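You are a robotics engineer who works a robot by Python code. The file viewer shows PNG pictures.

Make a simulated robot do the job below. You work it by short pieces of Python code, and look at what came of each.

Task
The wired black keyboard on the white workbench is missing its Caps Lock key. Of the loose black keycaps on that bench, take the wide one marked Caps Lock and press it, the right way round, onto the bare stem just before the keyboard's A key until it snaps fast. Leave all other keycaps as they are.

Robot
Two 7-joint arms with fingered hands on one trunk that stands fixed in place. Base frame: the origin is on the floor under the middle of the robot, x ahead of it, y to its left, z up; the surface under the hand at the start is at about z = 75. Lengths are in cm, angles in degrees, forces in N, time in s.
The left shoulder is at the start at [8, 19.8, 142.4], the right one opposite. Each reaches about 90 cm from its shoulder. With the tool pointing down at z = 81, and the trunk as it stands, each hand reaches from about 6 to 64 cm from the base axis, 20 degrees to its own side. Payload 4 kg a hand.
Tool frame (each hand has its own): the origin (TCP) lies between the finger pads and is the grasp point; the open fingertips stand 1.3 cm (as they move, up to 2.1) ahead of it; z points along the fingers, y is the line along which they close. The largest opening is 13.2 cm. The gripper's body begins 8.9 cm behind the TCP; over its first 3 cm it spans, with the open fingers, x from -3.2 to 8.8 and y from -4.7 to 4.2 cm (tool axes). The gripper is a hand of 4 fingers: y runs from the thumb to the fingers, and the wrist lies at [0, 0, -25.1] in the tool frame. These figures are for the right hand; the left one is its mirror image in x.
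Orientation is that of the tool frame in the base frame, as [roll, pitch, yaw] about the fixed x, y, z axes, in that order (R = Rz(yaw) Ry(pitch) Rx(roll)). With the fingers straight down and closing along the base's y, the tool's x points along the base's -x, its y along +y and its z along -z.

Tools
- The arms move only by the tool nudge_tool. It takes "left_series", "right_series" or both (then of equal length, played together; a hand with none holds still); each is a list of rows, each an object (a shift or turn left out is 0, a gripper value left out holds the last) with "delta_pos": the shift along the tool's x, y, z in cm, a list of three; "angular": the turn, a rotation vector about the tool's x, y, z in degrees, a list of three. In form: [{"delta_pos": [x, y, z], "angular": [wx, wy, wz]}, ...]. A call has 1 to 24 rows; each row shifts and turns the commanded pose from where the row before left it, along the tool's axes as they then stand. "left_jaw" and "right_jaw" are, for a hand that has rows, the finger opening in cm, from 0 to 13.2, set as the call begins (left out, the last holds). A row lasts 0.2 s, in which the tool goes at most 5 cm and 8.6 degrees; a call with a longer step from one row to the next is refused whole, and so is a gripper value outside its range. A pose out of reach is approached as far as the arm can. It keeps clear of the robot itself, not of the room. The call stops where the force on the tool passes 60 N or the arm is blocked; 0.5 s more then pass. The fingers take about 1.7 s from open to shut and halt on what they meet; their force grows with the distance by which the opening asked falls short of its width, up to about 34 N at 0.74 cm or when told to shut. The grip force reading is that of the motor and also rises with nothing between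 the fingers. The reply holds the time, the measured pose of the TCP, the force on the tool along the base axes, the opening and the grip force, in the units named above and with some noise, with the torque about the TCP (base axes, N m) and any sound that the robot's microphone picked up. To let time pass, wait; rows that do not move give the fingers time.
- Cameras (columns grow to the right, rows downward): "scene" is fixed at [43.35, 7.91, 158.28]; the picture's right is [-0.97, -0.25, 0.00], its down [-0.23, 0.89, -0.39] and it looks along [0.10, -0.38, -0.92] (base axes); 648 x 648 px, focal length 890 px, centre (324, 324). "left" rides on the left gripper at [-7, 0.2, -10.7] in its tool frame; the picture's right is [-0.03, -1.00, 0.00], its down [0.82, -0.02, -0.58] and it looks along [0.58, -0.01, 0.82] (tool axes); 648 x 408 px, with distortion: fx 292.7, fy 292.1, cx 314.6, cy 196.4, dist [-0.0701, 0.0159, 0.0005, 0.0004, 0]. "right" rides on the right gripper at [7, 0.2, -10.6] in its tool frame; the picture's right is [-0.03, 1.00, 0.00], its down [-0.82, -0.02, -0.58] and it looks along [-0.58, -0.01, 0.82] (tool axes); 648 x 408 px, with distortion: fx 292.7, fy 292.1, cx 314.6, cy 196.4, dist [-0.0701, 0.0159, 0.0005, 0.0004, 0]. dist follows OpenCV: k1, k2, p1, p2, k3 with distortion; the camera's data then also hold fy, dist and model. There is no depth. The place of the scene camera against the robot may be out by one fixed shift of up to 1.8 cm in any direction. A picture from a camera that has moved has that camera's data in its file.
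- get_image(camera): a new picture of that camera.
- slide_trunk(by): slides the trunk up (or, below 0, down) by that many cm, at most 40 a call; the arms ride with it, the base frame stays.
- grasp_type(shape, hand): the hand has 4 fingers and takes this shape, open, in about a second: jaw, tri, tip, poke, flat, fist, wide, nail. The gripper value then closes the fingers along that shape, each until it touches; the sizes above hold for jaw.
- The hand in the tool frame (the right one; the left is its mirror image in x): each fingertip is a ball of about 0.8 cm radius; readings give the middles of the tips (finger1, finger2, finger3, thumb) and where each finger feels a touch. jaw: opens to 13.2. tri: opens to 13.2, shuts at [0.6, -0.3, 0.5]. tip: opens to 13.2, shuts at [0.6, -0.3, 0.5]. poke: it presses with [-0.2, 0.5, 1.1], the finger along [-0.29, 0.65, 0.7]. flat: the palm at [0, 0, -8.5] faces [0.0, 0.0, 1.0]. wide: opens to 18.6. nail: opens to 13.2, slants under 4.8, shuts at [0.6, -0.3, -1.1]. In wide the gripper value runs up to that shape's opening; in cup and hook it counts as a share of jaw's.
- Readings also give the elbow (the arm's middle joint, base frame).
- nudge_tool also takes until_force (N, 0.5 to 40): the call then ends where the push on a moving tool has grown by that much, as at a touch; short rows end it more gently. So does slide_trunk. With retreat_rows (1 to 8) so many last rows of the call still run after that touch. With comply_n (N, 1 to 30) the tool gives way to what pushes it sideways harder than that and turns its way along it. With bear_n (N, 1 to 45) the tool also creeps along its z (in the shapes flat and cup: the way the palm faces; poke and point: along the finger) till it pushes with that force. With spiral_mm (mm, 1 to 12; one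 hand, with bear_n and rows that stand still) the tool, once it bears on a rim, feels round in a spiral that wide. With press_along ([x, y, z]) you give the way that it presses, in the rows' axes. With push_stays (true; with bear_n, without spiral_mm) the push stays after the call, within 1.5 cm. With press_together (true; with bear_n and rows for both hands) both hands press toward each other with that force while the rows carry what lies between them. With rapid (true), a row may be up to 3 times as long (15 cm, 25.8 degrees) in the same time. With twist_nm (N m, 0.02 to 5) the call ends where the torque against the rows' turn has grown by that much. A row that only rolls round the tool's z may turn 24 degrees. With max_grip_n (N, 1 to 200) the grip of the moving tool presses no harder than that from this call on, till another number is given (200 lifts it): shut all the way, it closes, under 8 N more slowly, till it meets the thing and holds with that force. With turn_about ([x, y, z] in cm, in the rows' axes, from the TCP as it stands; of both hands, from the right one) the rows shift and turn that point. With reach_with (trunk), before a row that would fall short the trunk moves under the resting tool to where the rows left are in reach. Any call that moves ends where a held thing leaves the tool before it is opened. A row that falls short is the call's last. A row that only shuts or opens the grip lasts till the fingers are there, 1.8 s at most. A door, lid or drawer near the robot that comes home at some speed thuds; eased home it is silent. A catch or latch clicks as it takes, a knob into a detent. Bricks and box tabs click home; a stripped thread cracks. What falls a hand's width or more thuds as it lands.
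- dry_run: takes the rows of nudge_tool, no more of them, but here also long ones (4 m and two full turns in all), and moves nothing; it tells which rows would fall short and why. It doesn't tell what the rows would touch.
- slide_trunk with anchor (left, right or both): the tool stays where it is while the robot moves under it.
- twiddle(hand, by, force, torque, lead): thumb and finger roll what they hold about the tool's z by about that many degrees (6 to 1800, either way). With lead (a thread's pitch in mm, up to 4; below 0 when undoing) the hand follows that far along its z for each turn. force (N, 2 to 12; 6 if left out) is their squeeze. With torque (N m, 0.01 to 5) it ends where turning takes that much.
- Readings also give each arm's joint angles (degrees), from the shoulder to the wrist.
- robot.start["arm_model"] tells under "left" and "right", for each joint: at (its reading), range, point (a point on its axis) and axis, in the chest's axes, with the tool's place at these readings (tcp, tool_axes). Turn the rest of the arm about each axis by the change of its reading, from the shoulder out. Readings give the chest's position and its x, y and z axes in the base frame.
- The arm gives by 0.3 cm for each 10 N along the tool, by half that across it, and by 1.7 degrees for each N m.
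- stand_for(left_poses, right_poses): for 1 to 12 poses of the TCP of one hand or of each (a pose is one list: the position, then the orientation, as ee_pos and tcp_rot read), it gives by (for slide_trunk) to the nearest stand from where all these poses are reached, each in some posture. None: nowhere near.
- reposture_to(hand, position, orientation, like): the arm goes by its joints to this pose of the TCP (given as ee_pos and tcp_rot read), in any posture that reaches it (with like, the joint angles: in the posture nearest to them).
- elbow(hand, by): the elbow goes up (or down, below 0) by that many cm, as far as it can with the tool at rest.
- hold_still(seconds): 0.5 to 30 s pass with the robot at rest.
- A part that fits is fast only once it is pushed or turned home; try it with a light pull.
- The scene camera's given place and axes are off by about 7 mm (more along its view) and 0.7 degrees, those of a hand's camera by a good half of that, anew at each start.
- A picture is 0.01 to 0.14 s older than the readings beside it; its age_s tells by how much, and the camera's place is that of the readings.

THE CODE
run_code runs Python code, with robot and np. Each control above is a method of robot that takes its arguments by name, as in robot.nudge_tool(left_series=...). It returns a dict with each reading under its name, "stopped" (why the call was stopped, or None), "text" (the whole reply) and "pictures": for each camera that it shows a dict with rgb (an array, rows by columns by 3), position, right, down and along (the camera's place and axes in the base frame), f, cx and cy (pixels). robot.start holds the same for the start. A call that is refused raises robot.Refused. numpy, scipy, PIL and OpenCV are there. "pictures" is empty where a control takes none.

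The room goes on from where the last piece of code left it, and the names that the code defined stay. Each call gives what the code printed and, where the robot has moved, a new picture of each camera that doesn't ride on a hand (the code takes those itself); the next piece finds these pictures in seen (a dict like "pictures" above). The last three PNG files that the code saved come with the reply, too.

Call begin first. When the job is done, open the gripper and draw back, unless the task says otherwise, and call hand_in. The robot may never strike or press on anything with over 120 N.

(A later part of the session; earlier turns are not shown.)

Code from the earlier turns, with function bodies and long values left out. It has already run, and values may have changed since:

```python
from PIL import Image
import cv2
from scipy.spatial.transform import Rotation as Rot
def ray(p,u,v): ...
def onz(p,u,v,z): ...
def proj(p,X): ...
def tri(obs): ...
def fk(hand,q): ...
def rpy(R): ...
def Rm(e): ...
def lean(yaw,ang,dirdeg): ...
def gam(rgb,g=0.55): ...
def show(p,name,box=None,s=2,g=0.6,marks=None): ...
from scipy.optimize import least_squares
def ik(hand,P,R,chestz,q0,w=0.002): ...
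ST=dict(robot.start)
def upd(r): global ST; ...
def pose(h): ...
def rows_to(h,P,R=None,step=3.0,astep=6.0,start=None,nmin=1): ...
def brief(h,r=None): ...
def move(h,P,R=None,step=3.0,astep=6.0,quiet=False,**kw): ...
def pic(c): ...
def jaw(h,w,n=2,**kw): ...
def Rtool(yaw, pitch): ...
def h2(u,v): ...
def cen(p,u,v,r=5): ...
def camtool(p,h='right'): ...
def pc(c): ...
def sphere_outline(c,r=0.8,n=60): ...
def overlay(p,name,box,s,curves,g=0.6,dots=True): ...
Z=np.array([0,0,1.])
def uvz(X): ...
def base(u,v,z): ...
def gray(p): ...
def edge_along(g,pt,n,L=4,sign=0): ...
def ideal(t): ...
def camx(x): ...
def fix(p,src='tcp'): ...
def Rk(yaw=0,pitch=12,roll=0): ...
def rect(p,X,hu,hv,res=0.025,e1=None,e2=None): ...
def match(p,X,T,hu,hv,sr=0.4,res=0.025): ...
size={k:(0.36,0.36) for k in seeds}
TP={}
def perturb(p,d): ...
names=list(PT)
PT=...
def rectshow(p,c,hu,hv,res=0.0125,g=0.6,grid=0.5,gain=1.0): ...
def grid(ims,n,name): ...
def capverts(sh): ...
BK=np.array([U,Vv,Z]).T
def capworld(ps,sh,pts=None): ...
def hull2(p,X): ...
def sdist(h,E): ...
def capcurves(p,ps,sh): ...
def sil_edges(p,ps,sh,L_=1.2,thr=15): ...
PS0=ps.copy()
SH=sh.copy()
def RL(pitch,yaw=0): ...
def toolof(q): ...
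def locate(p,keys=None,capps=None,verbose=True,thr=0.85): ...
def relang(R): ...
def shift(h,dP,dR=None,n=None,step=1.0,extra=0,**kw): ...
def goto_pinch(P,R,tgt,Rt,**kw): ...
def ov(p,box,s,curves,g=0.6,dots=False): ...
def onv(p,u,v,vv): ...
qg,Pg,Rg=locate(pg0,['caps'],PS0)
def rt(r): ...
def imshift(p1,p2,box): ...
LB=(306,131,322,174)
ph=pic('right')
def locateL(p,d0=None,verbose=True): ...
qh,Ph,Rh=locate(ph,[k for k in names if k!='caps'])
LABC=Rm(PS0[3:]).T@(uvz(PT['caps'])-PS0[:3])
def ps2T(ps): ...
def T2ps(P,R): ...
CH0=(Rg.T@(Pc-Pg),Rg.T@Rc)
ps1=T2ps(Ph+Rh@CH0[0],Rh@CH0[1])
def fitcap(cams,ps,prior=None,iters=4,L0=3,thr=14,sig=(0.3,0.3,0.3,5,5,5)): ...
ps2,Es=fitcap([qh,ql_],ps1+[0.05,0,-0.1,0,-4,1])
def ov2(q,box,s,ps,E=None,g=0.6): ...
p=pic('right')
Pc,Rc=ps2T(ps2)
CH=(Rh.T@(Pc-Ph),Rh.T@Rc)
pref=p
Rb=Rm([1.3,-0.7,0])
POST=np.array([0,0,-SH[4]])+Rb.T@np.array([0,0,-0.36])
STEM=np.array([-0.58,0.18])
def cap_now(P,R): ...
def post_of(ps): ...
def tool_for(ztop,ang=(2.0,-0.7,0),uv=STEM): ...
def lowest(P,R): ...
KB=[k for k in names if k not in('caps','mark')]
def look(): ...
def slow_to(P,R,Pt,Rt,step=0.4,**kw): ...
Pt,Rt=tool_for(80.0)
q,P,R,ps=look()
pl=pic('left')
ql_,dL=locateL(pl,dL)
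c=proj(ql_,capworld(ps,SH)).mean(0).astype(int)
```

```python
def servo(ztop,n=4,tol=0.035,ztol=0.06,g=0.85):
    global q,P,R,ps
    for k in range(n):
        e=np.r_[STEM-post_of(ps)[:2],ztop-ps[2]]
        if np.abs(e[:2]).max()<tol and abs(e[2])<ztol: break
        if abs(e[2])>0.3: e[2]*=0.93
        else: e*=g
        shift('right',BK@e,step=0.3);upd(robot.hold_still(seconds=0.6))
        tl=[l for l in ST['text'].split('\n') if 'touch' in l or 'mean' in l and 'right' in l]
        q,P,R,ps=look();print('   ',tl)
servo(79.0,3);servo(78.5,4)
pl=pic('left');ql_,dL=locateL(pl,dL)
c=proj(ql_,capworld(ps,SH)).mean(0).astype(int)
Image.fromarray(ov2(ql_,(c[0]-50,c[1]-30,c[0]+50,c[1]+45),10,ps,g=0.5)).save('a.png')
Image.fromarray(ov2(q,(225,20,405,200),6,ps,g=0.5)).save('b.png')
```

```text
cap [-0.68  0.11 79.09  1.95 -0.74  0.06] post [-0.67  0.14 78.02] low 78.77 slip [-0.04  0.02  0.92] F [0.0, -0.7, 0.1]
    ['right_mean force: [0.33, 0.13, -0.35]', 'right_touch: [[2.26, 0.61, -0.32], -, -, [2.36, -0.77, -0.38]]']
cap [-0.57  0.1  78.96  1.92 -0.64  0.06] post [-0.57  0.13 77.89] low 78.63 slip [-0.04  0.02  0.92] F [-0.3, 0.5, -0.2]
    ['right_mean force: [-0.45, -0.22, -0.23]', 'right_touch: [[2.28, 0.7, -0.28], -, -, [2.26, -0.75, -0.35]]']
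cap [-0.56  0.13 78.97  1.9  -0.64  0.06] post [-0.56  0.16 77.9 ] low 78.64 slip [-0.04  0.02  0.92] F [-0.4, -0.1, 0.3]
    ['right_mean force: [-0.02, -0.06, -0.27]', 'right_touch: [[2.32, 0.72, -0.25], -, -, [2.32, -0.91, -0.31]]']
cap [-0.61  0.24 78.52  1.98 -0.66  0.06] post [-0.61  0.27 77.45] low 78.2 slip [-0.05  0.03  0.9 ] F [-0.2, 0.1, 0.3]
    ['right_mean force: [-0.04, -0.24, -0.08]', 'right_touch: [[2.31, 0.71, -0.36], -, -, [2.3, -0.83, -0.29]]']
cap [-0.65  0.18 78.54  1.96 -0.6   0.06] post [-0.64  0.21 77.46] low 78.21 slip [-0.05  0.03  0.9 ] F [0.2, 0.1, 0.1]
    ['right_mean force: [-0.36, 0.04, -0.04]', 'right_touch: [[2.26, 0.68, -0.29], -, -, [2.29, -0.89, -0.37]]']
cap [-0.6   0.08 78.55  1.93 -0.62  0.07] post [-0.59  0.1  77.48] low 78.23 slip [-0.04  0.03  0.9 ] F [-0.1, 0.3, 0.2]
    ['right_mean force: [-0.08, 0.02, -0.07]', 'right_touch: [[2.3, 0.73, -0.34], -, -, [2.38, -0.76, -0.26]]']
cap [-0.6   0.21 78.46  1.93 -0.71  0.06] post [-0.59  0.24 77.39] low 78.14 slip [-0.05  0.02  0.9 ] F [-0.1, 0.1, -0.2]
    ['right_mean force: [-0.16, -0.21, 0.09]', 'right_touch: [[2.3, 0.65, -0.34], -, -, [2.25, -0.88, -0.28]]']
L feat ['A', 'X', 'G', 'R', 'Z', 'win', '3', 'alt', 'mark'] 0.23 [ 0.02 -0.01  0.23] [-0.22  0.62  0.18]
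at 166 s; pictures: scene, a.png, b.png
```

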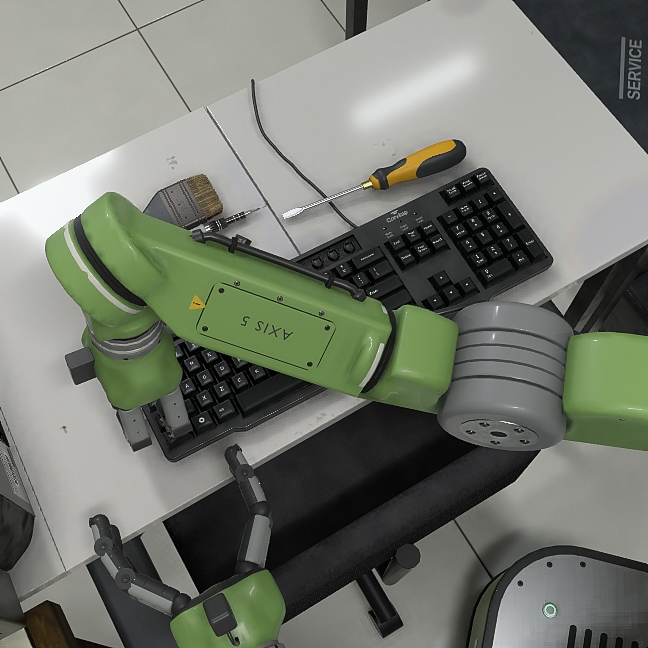

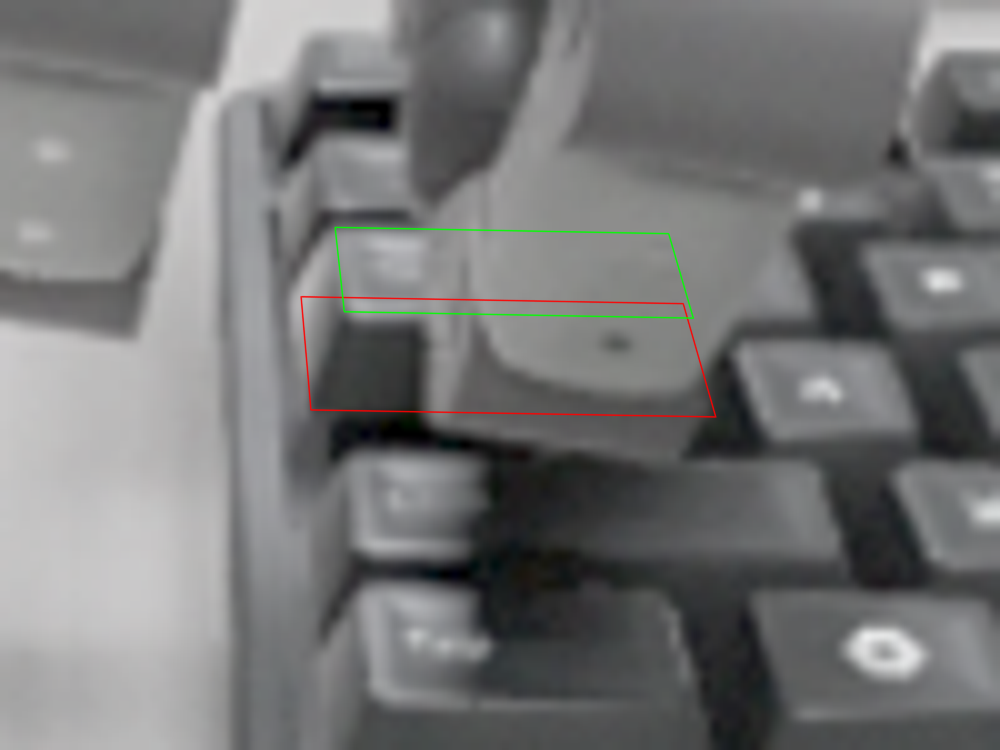

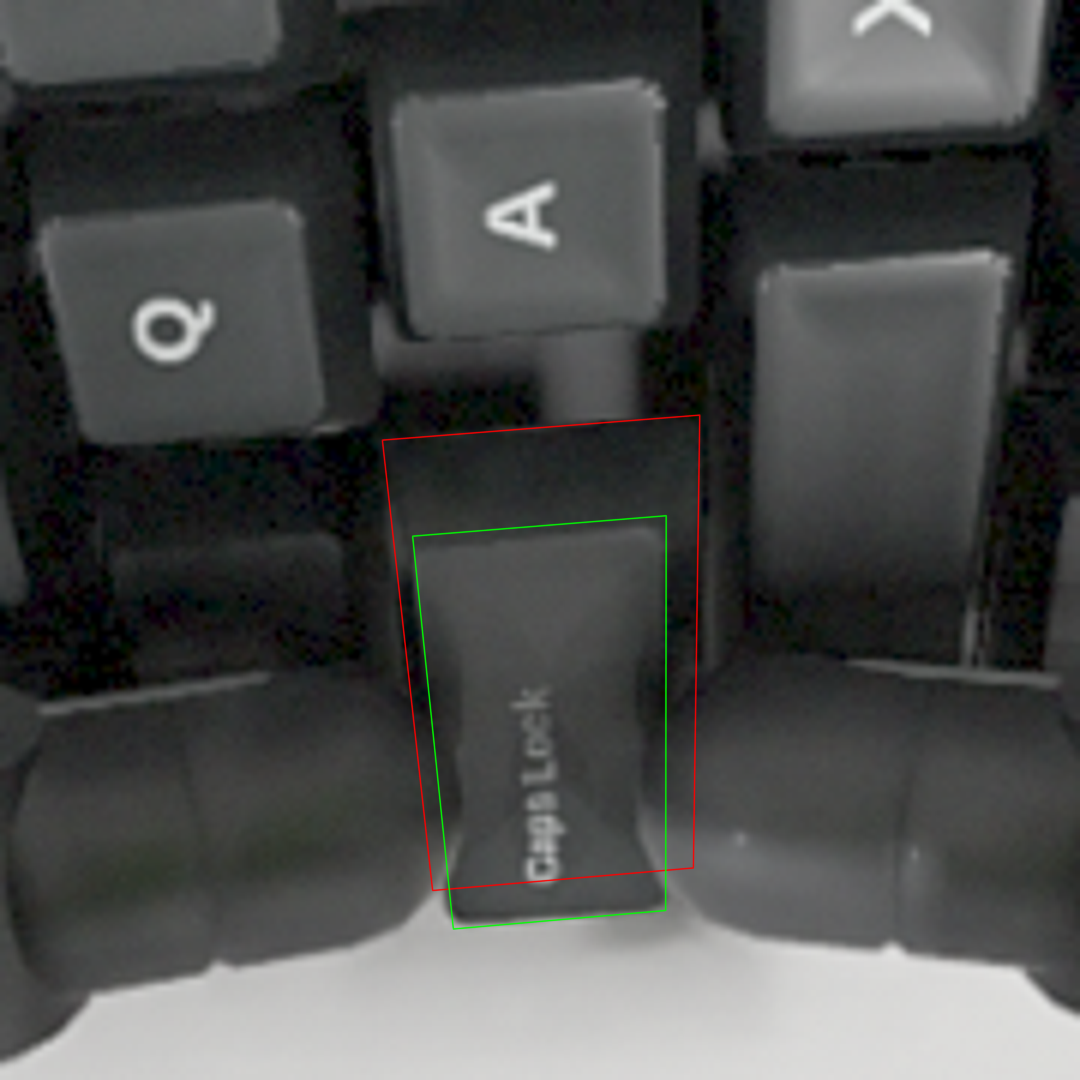

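```python
servo(78.2,1,g=0.8)
servo(78.03,8,tol=0.03,ztol=0.05,g=0.6)
pl=pic('left');ql_,dL=locateL(pl,dL)
c=proj(ql_,capworld(ps,SH)).mean(0).astype(int)
Image.fromarray(ov2(ql_,(c[0]-50,c[1]-30,c[0]+50,c[1]+45),10,ps,g=0.5)).save('a.png')
Image.fromarray(ov2(q,(225,20,405,200),6,ps,g=0.5)).save('b.png')
```

```text
cap [-0.55  0.09 78.25  1.93 -0.64  0.07] post [-0.55  0.12 77.17] low 77.92 slip [-0.07  0.    0.85] F [0.4, 0.7, 0.3]
    ['right_mean force: [-0.04, 0.16, -0.12]', 'right_touch: [[2.34, 0.73, -0.23], -, -, [2.28, -0.77, -0.33]]']
cap [-0.63  0.17 78.16  1.94 -0.65  0.06] post [-0.62  0.2  77.09] low 77.83 slip [-0.07 -0.01  0.84] F [-0.1, 0.1, 0.5]
    ['right_mean force: [-0.01, -0.06, -0.45]', 'right_touch: [[2.27, 0.68, -0.36], -, -, [2.35, -0.8, -0.34]]']
cap [-0.61  0.2  78.07  1.91 -0.67  0.08] post [-0.61  0.23 77.  ] low 77.75 slip [-0.07 -0.01  0.82] F [-0.2, 0.3, 0.4]
    ['right_mean force: [-0.12, -0.01, -0.06]', 'right_touch: [[2.22, 0.68, -0.34], -, -, [2.26, -0.77, -0.31]]']
cap [-0.48  0.17 77.94  1.93 -0.69  0.07] post [-0.47  0.19 76.87] low 77.62 slip [-0.07 -0.01  0.81] F [-0.1, 0.3, 0.3]
    ['right_mean force: [0.67, 0.22, -0.13]', 'right_touch: [[2.27, 0.68, -0.43], -, -, [2.28, -0.81, -0.32]]']
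cap [-0.6   0.15 77.95  1.94 -0.62  0.06] post [-0.59  0.18 76.88] low 77.63 slip [-0.07 -0.02  0.81] F [0.1, 0.7, 0.4]
    ['right_mean force: [0.21, 0.11, -0.25]', 'right_touch: [[2.35, 0.76, -0.35], -, -, [2.35, -0.81, -0.3]]']
cap [-0.59  0.18 78.07  1.92 -0.58  0.07] post [-0.58  0.21 76.99] low 77.74 slip [-0.07 -0.02  0.82] F [-0.2, -0.2, -0.2]
    ['right_mean force: [0.04, -0.18, 0.41]', 'right_touch: [[2.29, 0.72, -0.26], -, -, [2.28, -0.79, -0.28]]']
cap [-0.59  0.18 78.07  1.93 -0.58  0.08] post [-0.58  0.21 76.99] low 77.74 slip [-0.07 -0.02  0.82] F [-0.3, -0.3, -0.6]
    ['right_mean force: [-0.1, -0.41, 0.15]', 'right_touch: [[2.25, 0.65, -0.32], -, -, [2.29, -0.78, -0.33]]']
L feat ['A', 'X', 'G', 'R', 'Z', 'win', '3', 'alt', 'mark'] 0.23 [ 0.02 -0.01  0.24] [-0.2   0.62  0.18]
at 173 s; pictures: scene, a.png, b.png
```

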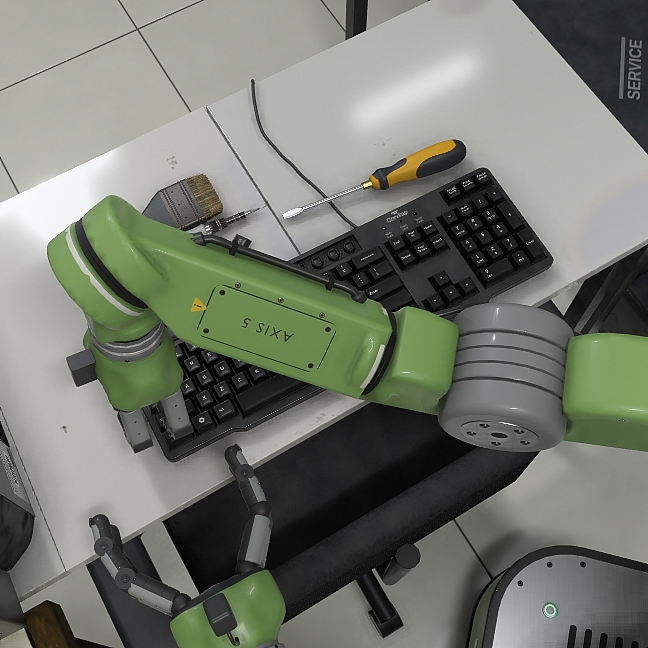

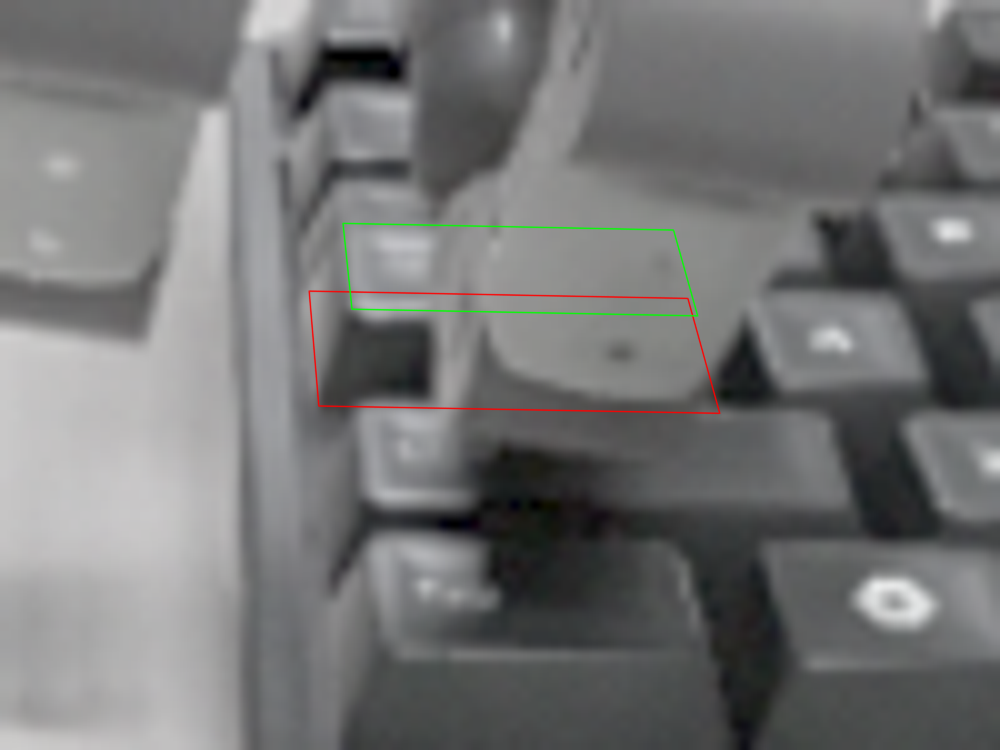

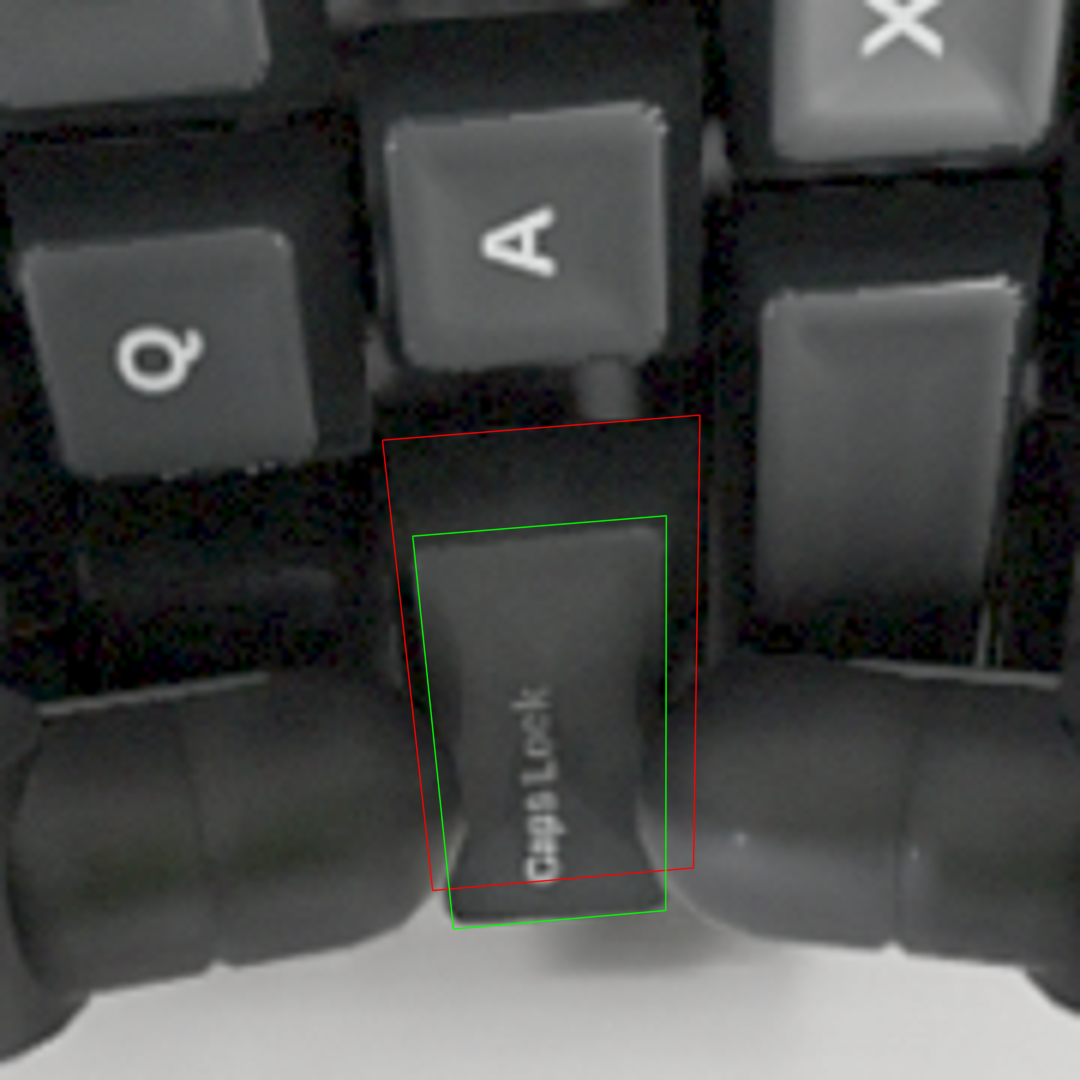

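```python
servo(77.98,10,tol=0.03,ztol=0.055,g=0.6)
e=np.r_[STEM-post_of(ps)[:2]];print('err',e,ps[2])
if np.abs(e).max()<0.04:
    r=jaw('right',1.7,4);rt(r)
    p=pic('right');q,P,R=locate(p,KB)
    PSEAT=np.array([-0.58,0.16,77.58,1.3,-0.7,0])
    pl=pic('left');ql_,dL=locateL(pl,dL)
    c=proj(ql_,capworld(PSEAT,SH)).mean(0).astype(int)
    Image.fromarray(ov2(ql_,(c[0]-50,c[1]-30,c[0]+50,c[1]+45),10,PSEAT,g=0.5)).save('a.png')
    Image.fromarray(ov2(q,(225,20,405,200),6,PSEAT,g=0.5)).save('b.png')
```

```text
cap [-0.59  0.18 78.07  1.92 -0.58  0.08] post [-0.58  0.21 76.99] low 77.74 slip [-0.07 -0.02  0.82] F [-0.1, 0.5, -0.7]
    ['right_mean force: [0.17, -0.06, 0.19]', 'right_touch: [[2.29, 0.67, -0.32], -, -, [2.36, -0.9, -0.31]]']
cap [-0.59  0.18 78.06  1.92 -0.58  0.08] post [-0.58  0.21 76.99] low 77.74 slip [-0.07 -0.01  0.82] F [-0.5, -0.1, 0.6]
    ['right_mean force: [-0.23, 0.56, 0.18]', 'right_touch: [[2.38, 0.73, -0.37], -, -, [2.27, -0.76, -0.34]]']
cap [-0.54  0.08 78.07  1.94 -0.62  0.06] post [-0.53  0.1  77.  ] low 77.75 slip [-0.08 -0.03  0.82] F [0.5, 0.5, 0.5]
    ['right_mean force: [-0.03, 0.13, -0.3]', 'right_touch: [[2.32, 0.65, -0.33], -, -, [2.28, -0.77, -0.28]]']
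cap [-0.61  0.15 77.98  1.91 -0.69  0.07] post [-0.6   0.18 76.91] low 77.66 slip [-0.07 -0.03  0.81] F [-0.4, -0.4, -0.1]
    ['right_mean force: [0.02, 0.27, -0.28]', 'right_touch: [[2.26, 0.69, -0.34], -, -, [2.29, -0.73, -0.26]]']
err [ 0.02 -0.  ] 77.9842447450642
t: 179.0
right_ee_pos: [65.95, -13.47, 77.77]
right_tcp_rot: [177.3, 8.3, -138.2]
right_contact_force: [0.1, 0.2, -0.2]
right_mean force: [0.04, 0.02, -0.15]
right_moment: [0.01, 0.0, -0.01]
right_opening: 1.58
right_grip_force: 0.1
right_fingertips: [[1.71, 1.55, -1.12], [-1.79, 1.65, -1.15], [-1.83, -1.53, -1.02], [1.77, -1.62, -1.02]]
feat ['A', 'Q', 'X', 'win', '2', '1', 'F1'] res 0.06 d [-0.   -0.06 -0.01] [ 0.02 -0.   -0.08] 
 pinch uvz [-0.68  0.28 78.55] ang [-2.84  8.23 -1.37]
L feat ['A', 'X', 'G', 'R', 'Z', 'win', '3', 'alt', 'mark'] 0.24 [ 0.02 -0.01  0.23] [-0.21  0.61  0.18]
at 179 s; pictures: scene, a.png, b.png
```

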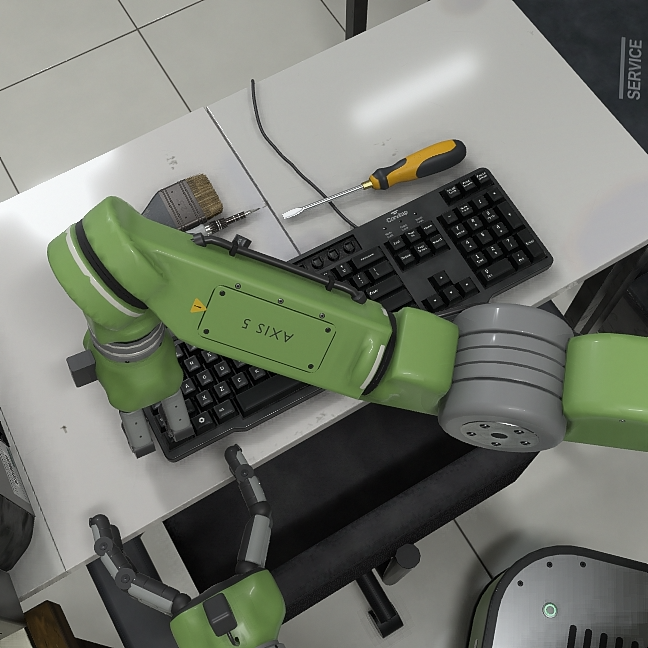

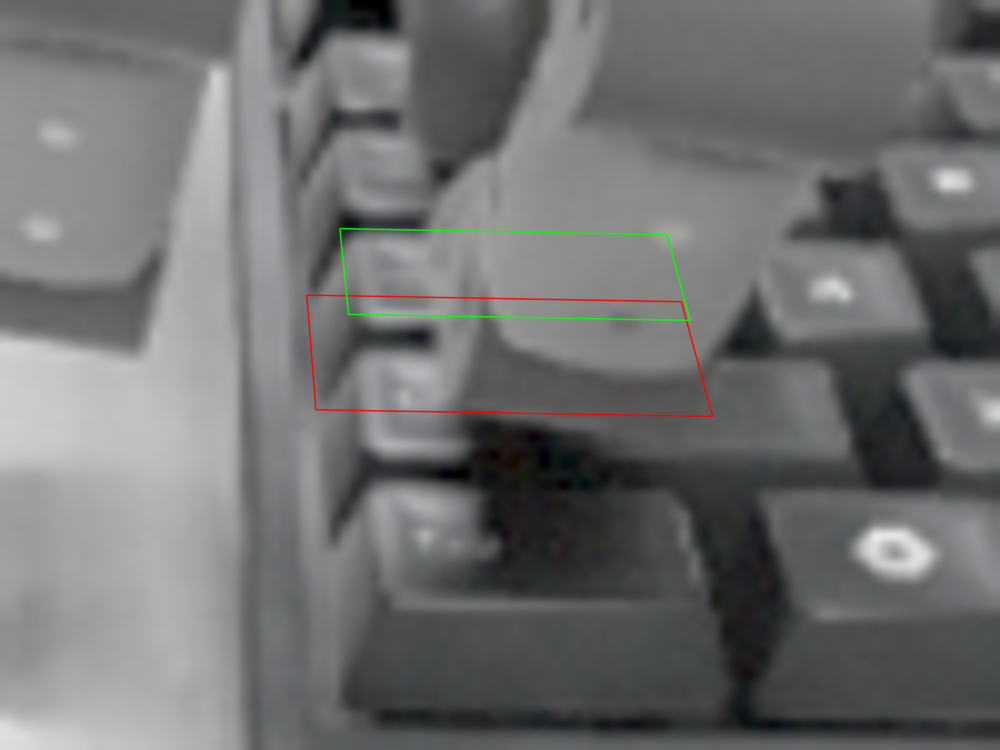

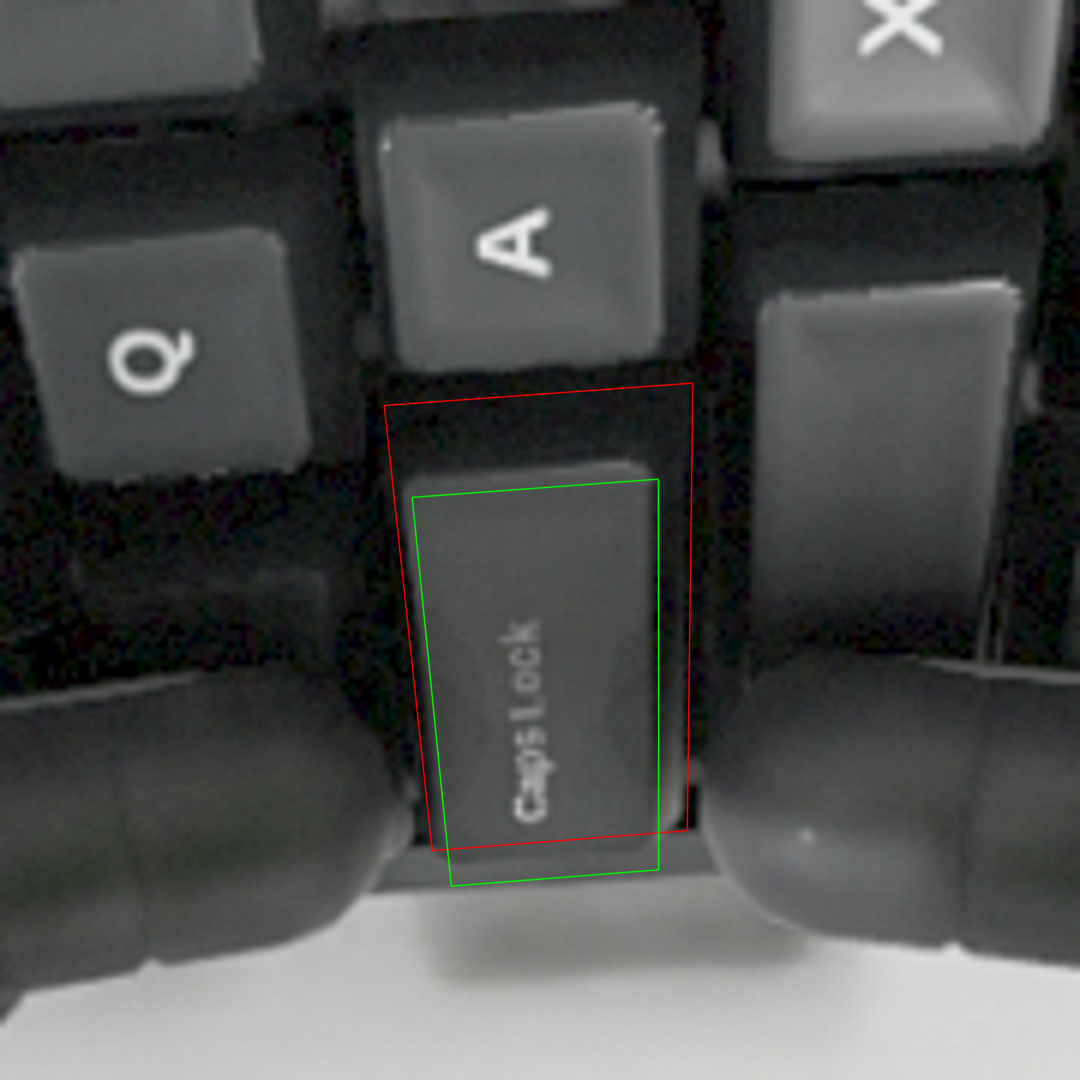

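```python
shift('right',2.5*Z,step=0.5)
jaw('right',7,4)
def survey(poses):
    out=[]
    for Pt,Rt in poses:
        move('right',Pt,Rt,step=1.5,astep=4,quiet=True);upd(robot.hold_still(seconds=0.5))
        q,P,R=locate(pic('right'),KB,verbose=False);out.append(q)
    return out
def labelpos(qs,X0):
    X=X0.copy()
    for it in range(3):
        ob=[]
        for q in qs:
            uv,c=match(q,X,TP['caps'],*size['caps'],sr=0.4 if it==0 else 0.2)
            if c>0.7: ob.append((q,*uv))
        X,e=tri(ob)
    print('label',uvz(X).round(3),len(ob),np.abs(e).max());return X
SV=[(base(-1,0,81),Rk(0,0)),(base(-1,1,82),Rk(0,10,20)),(base(-1,-1,82),Rk(0,10,-20)),(base(0,0,81),Rk(0,22))]
Q1=survey(SV)
X1=labelpos(Q1,base(-0.93,0.33,77.5))
print('expected seated',uvz(capworld(PSEAT,SH,LABC)))
grid([rectshow(q,(0,0,77.55),3.5,3,gain=1.6) for q in Q1],2,'a.png')
pl=pic('left');ql_,dL=locateL(pl,dL);PL1=ql_
Image.fromarray(ov(ql_,(c[0]-40,c[1]-30,c[0]+60,c[1]+45),10,[],g=0.5)).save('b.png')
```

```text
label [-0.82  0.38 77.47] 4 0.1
expected seated [[-0.93  0.33 77.54]]
L feat ['A', 'Q', 'Z', 'win', 'shift', '2', 'alt', 'mark'] 0.17 [-0.    0.01  0.17] [-0.37  0.56  0.23]
at 191 s; pictures: scene, a.png, b.png
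```

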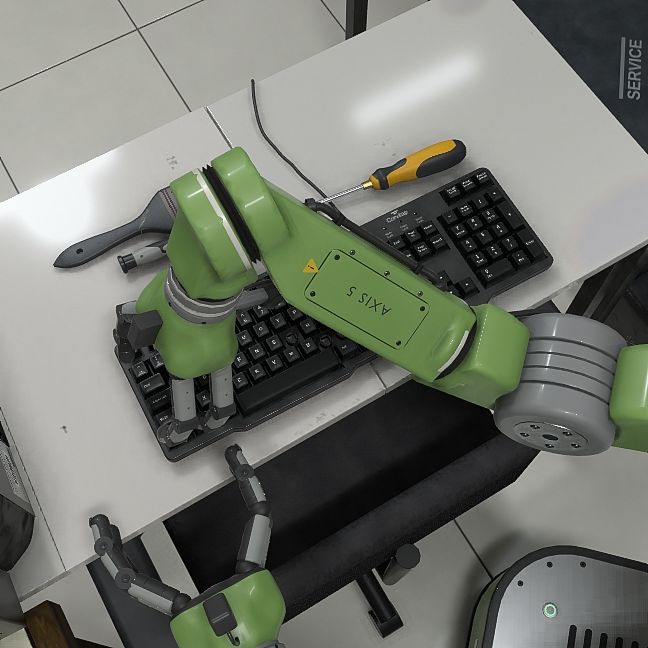

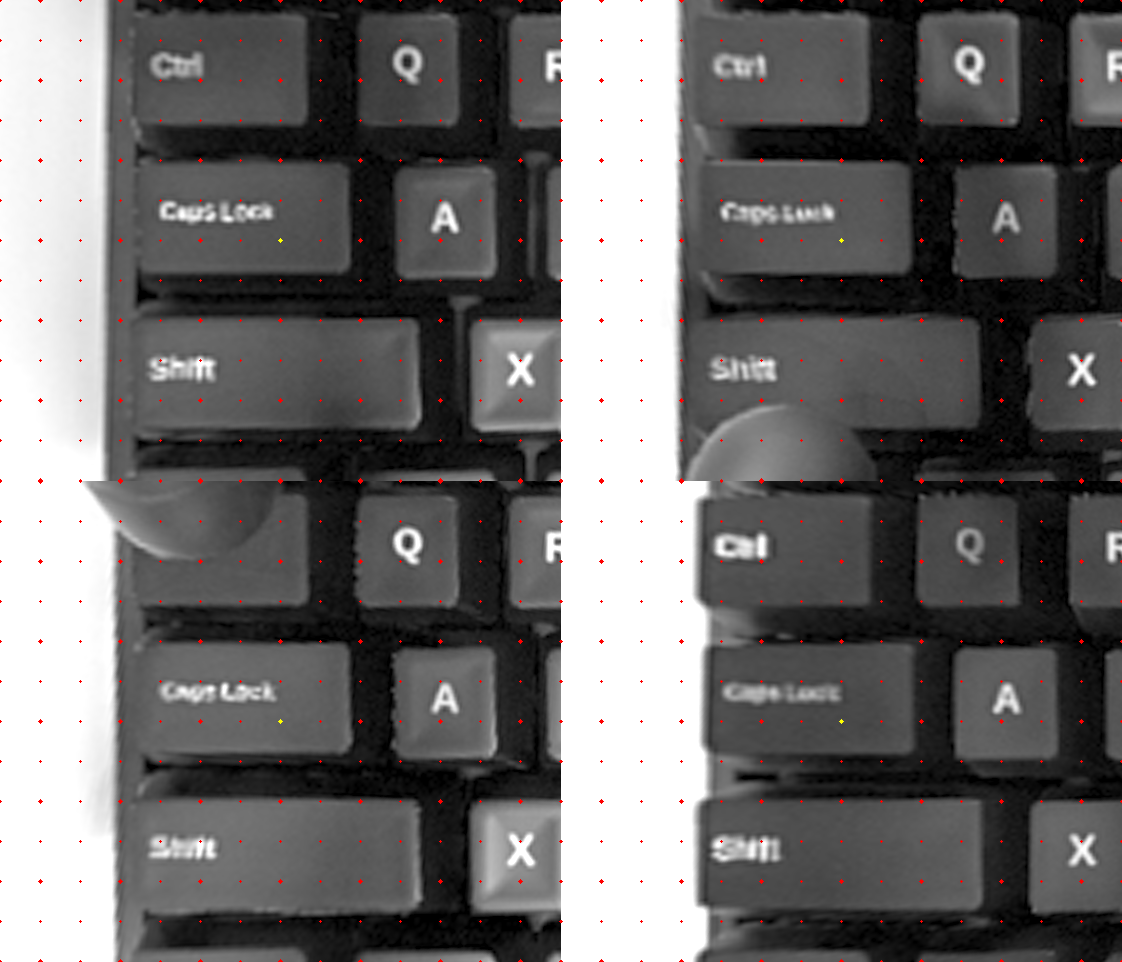

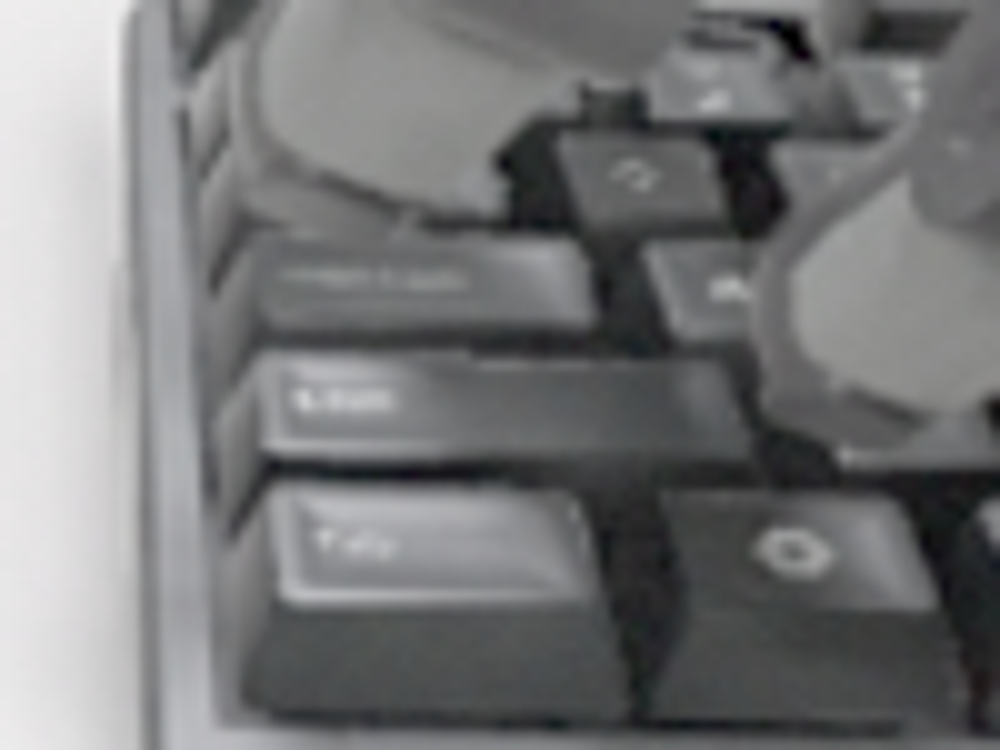

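```python
move('right',base(-2,0,84),Rk(0,5),step=1.5,astep=4)
r=upd(robot.grasp_type(shape='poke',hand='right'));rt(r)
r=jaw('right',0,4,max_grip_n=200);rt(r)
show(pic('right'),'a.png');show(pic('left'),'b.png')
```

```text
right pos [65.25, -13.72, 83.83] rot [180.0, 4.8, -136.9] F [0.0, 0.4, 0.3] open 7.01 grip 0.0 q [-4.7, 35.7, 44.3, 37.3, 121.5, 149.9, -8.8] stop None
t: 194.3
right_ee_pos: [65.25, -13.75, 83.81]
right_tcp_rot: [180.0, 4.9, -136.8]
right_contact_force: [0.1, -0.2, -0.3]
right_moment: [0.02, -0.01, -0.03]
right_opening: 0.0
right_grip_force: 0.1
right_fingertips: [[1.78, 0.89, -3.02], [-1.86, 1.02, -2.98], [-1.81, -0.86, -3.16], [0.1, 0.25, 0.63]]
t: 195.2
right_ee_pos: [65.25, -13.75, 83.8]
right_tcp_rot: [180.0, 4.9, -136.8]
right_contact_force: [-0.1, 0.4, 0.1]
right_mean force: [-0.07, -0.36, -0.3]
right_moment: [0.01, -0.03, 0.01]
right_opening: 0.0
right_grip_force: 0.1
right_fingertips: [[1.74, 1.09, -3.3], [-1.77, 1.11, -3.26], [-1.82, -1.15, -3.32], [0.08, 0.02, 0.54]]
at 195 s; pictures: scene, a.png, b.png
```

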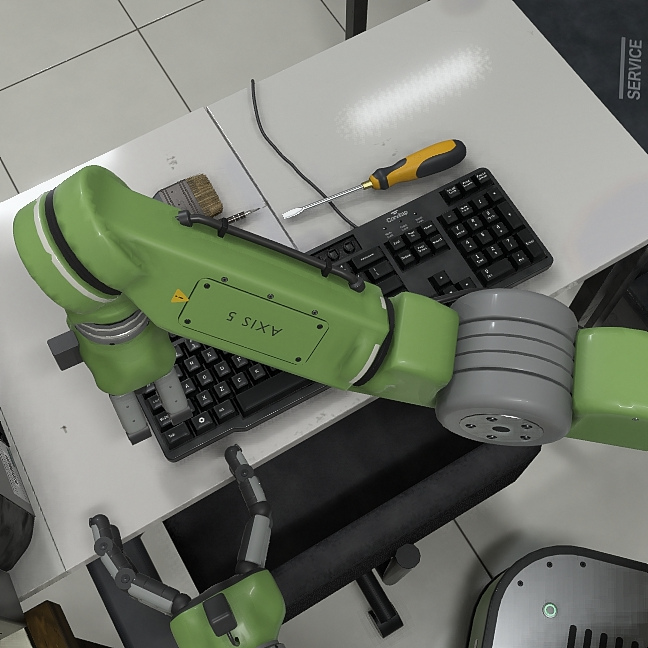

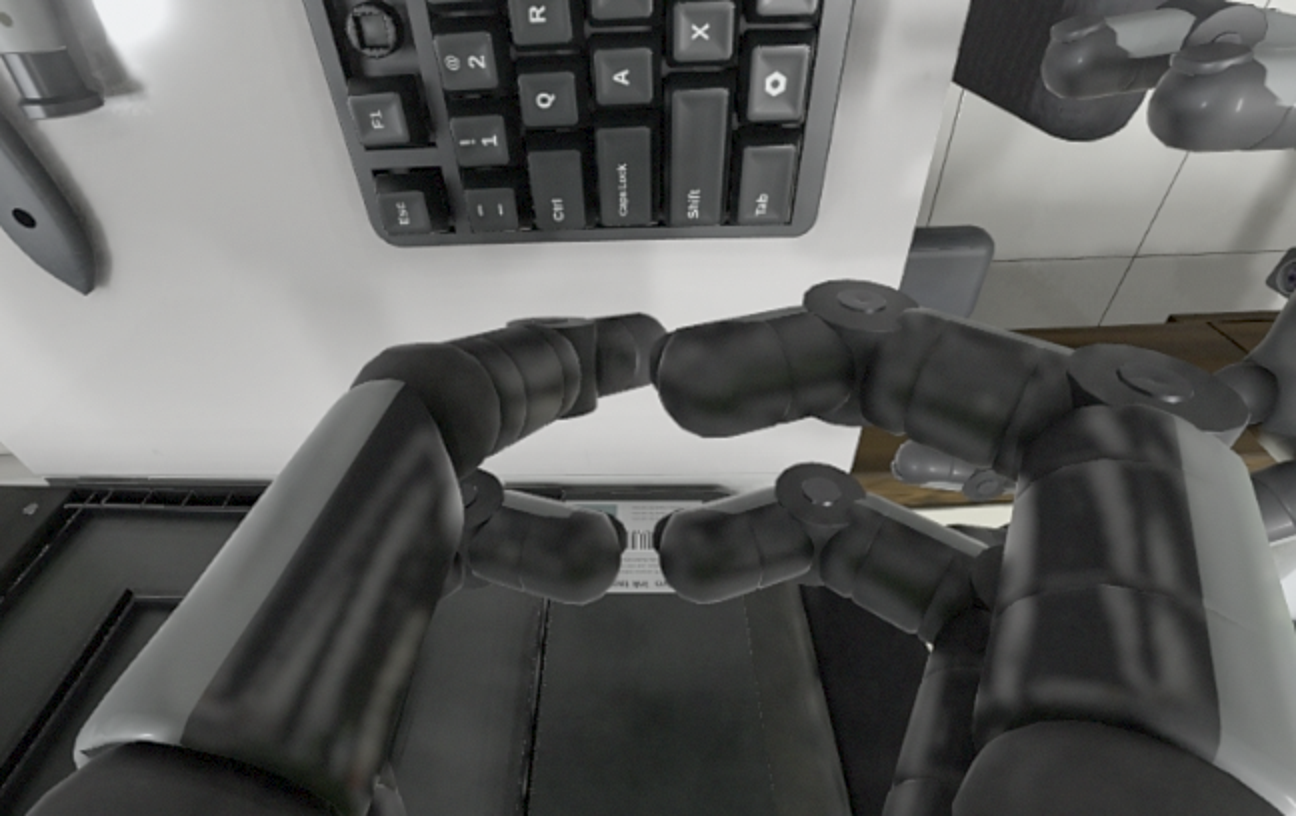

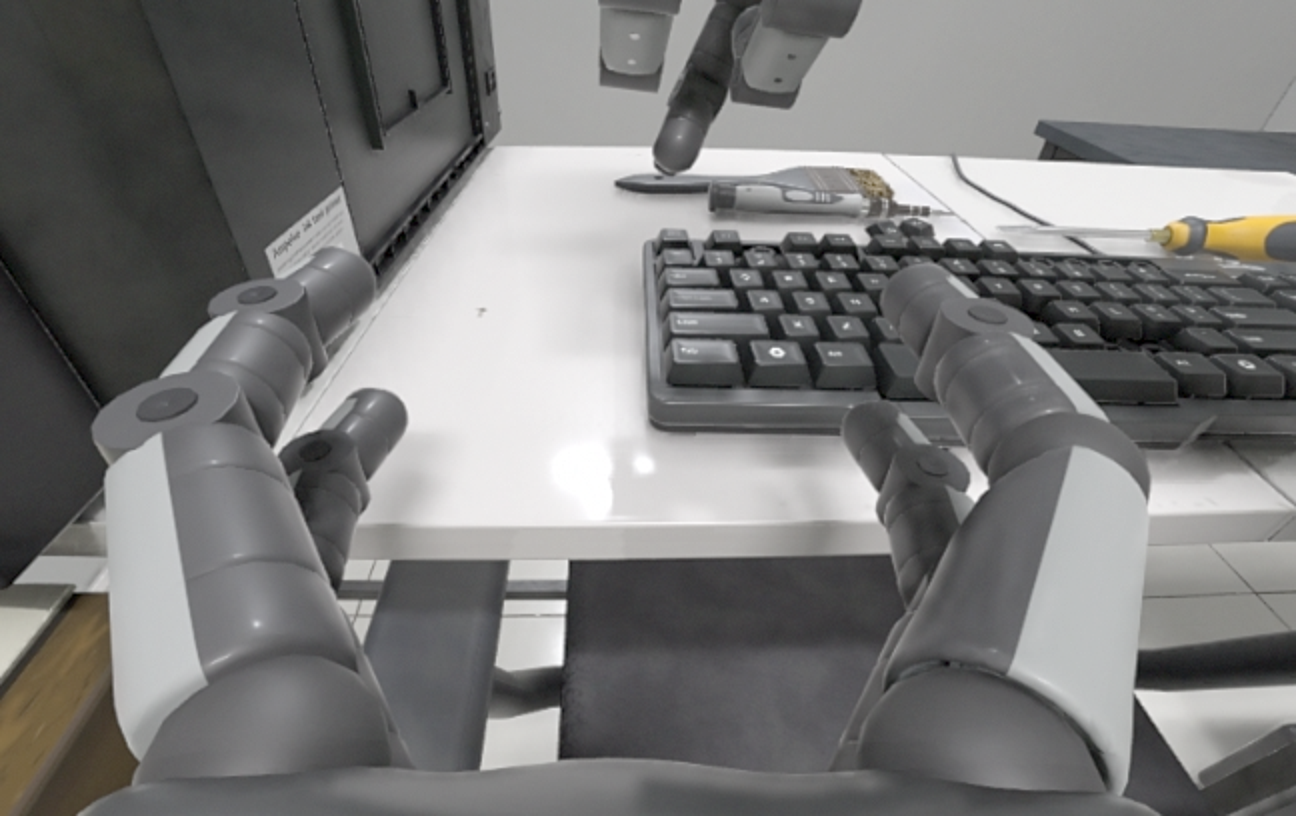

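```python
PK=np.array([0.2,0.05,1.56]);RQ=Rk(0,0)
def lookp():
    global q,P,R
    q,P,R=locate(pic('right'),KB,verbose=False);return uvz(P+R@PK)
P,R=pose('right');shift('right',base(-0.53,0.2,78.6)-RQ@PK-P,RQ@R.T,step=0.8,until_force=3)
for k in range(4):
    upd(robot.hold_still(seconds=0.5));x=lookp();print(x,relang(R))
    e=np.array([-0.53,0.2,78.2])-x
    if np.abs(e).max()<0.07: break
    shift('right',BK@e*0.9,step=0.3)
print(ST['right_fingertips'])
pl=pic('left');ql_,dL=locateL(pl,dL)
c=proj(ql_,capworld(PSEAT,SH)).mean(0).astype(int)
Image.fromarray(ov(ql_,(c[0]-50,c[1]-45,c[0]+50,c[1]+30),10,[proj(ql_,[P+R@PK,P+R@PK-Z*0.65,P+R@[-0.72,0.05,1.18]])],g=0.5)).save('a.png')
Image.fromarray(ov(q,(225,40,405,220),6,[proj(q,[P+R@PK,P+R@PK-Z*0.65])],g=0.5)).save('b.png')
```

```text
[-0.43  0.33 78.61] [-0.06  0.2  -0.08]
[-0.48  0.27 78.19] [-0.02  0.12 -0.09]
[-0.61  0.08 78.31] [-0.04  0.04 -0.1 ]
[-0.55  0.2  78.22] [ 0.03  0.03 -0.1 ]
[[1.74, 1.09, -3.3], [-1.77, 1.11, -3.26], [-1.82, -1.15, -3.32], [0.08, 0.02, 0.54]]
L feat ['A', 'X', 'G', 'R', 'Z', 'win', 'shift', '2', '3', 'alt', 'mark'] 0.23 [ 0.01 -0.02  0.23] [-0.21  0.58  0.19]
at 201 s; pictures: scene, a.png, b.png
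```

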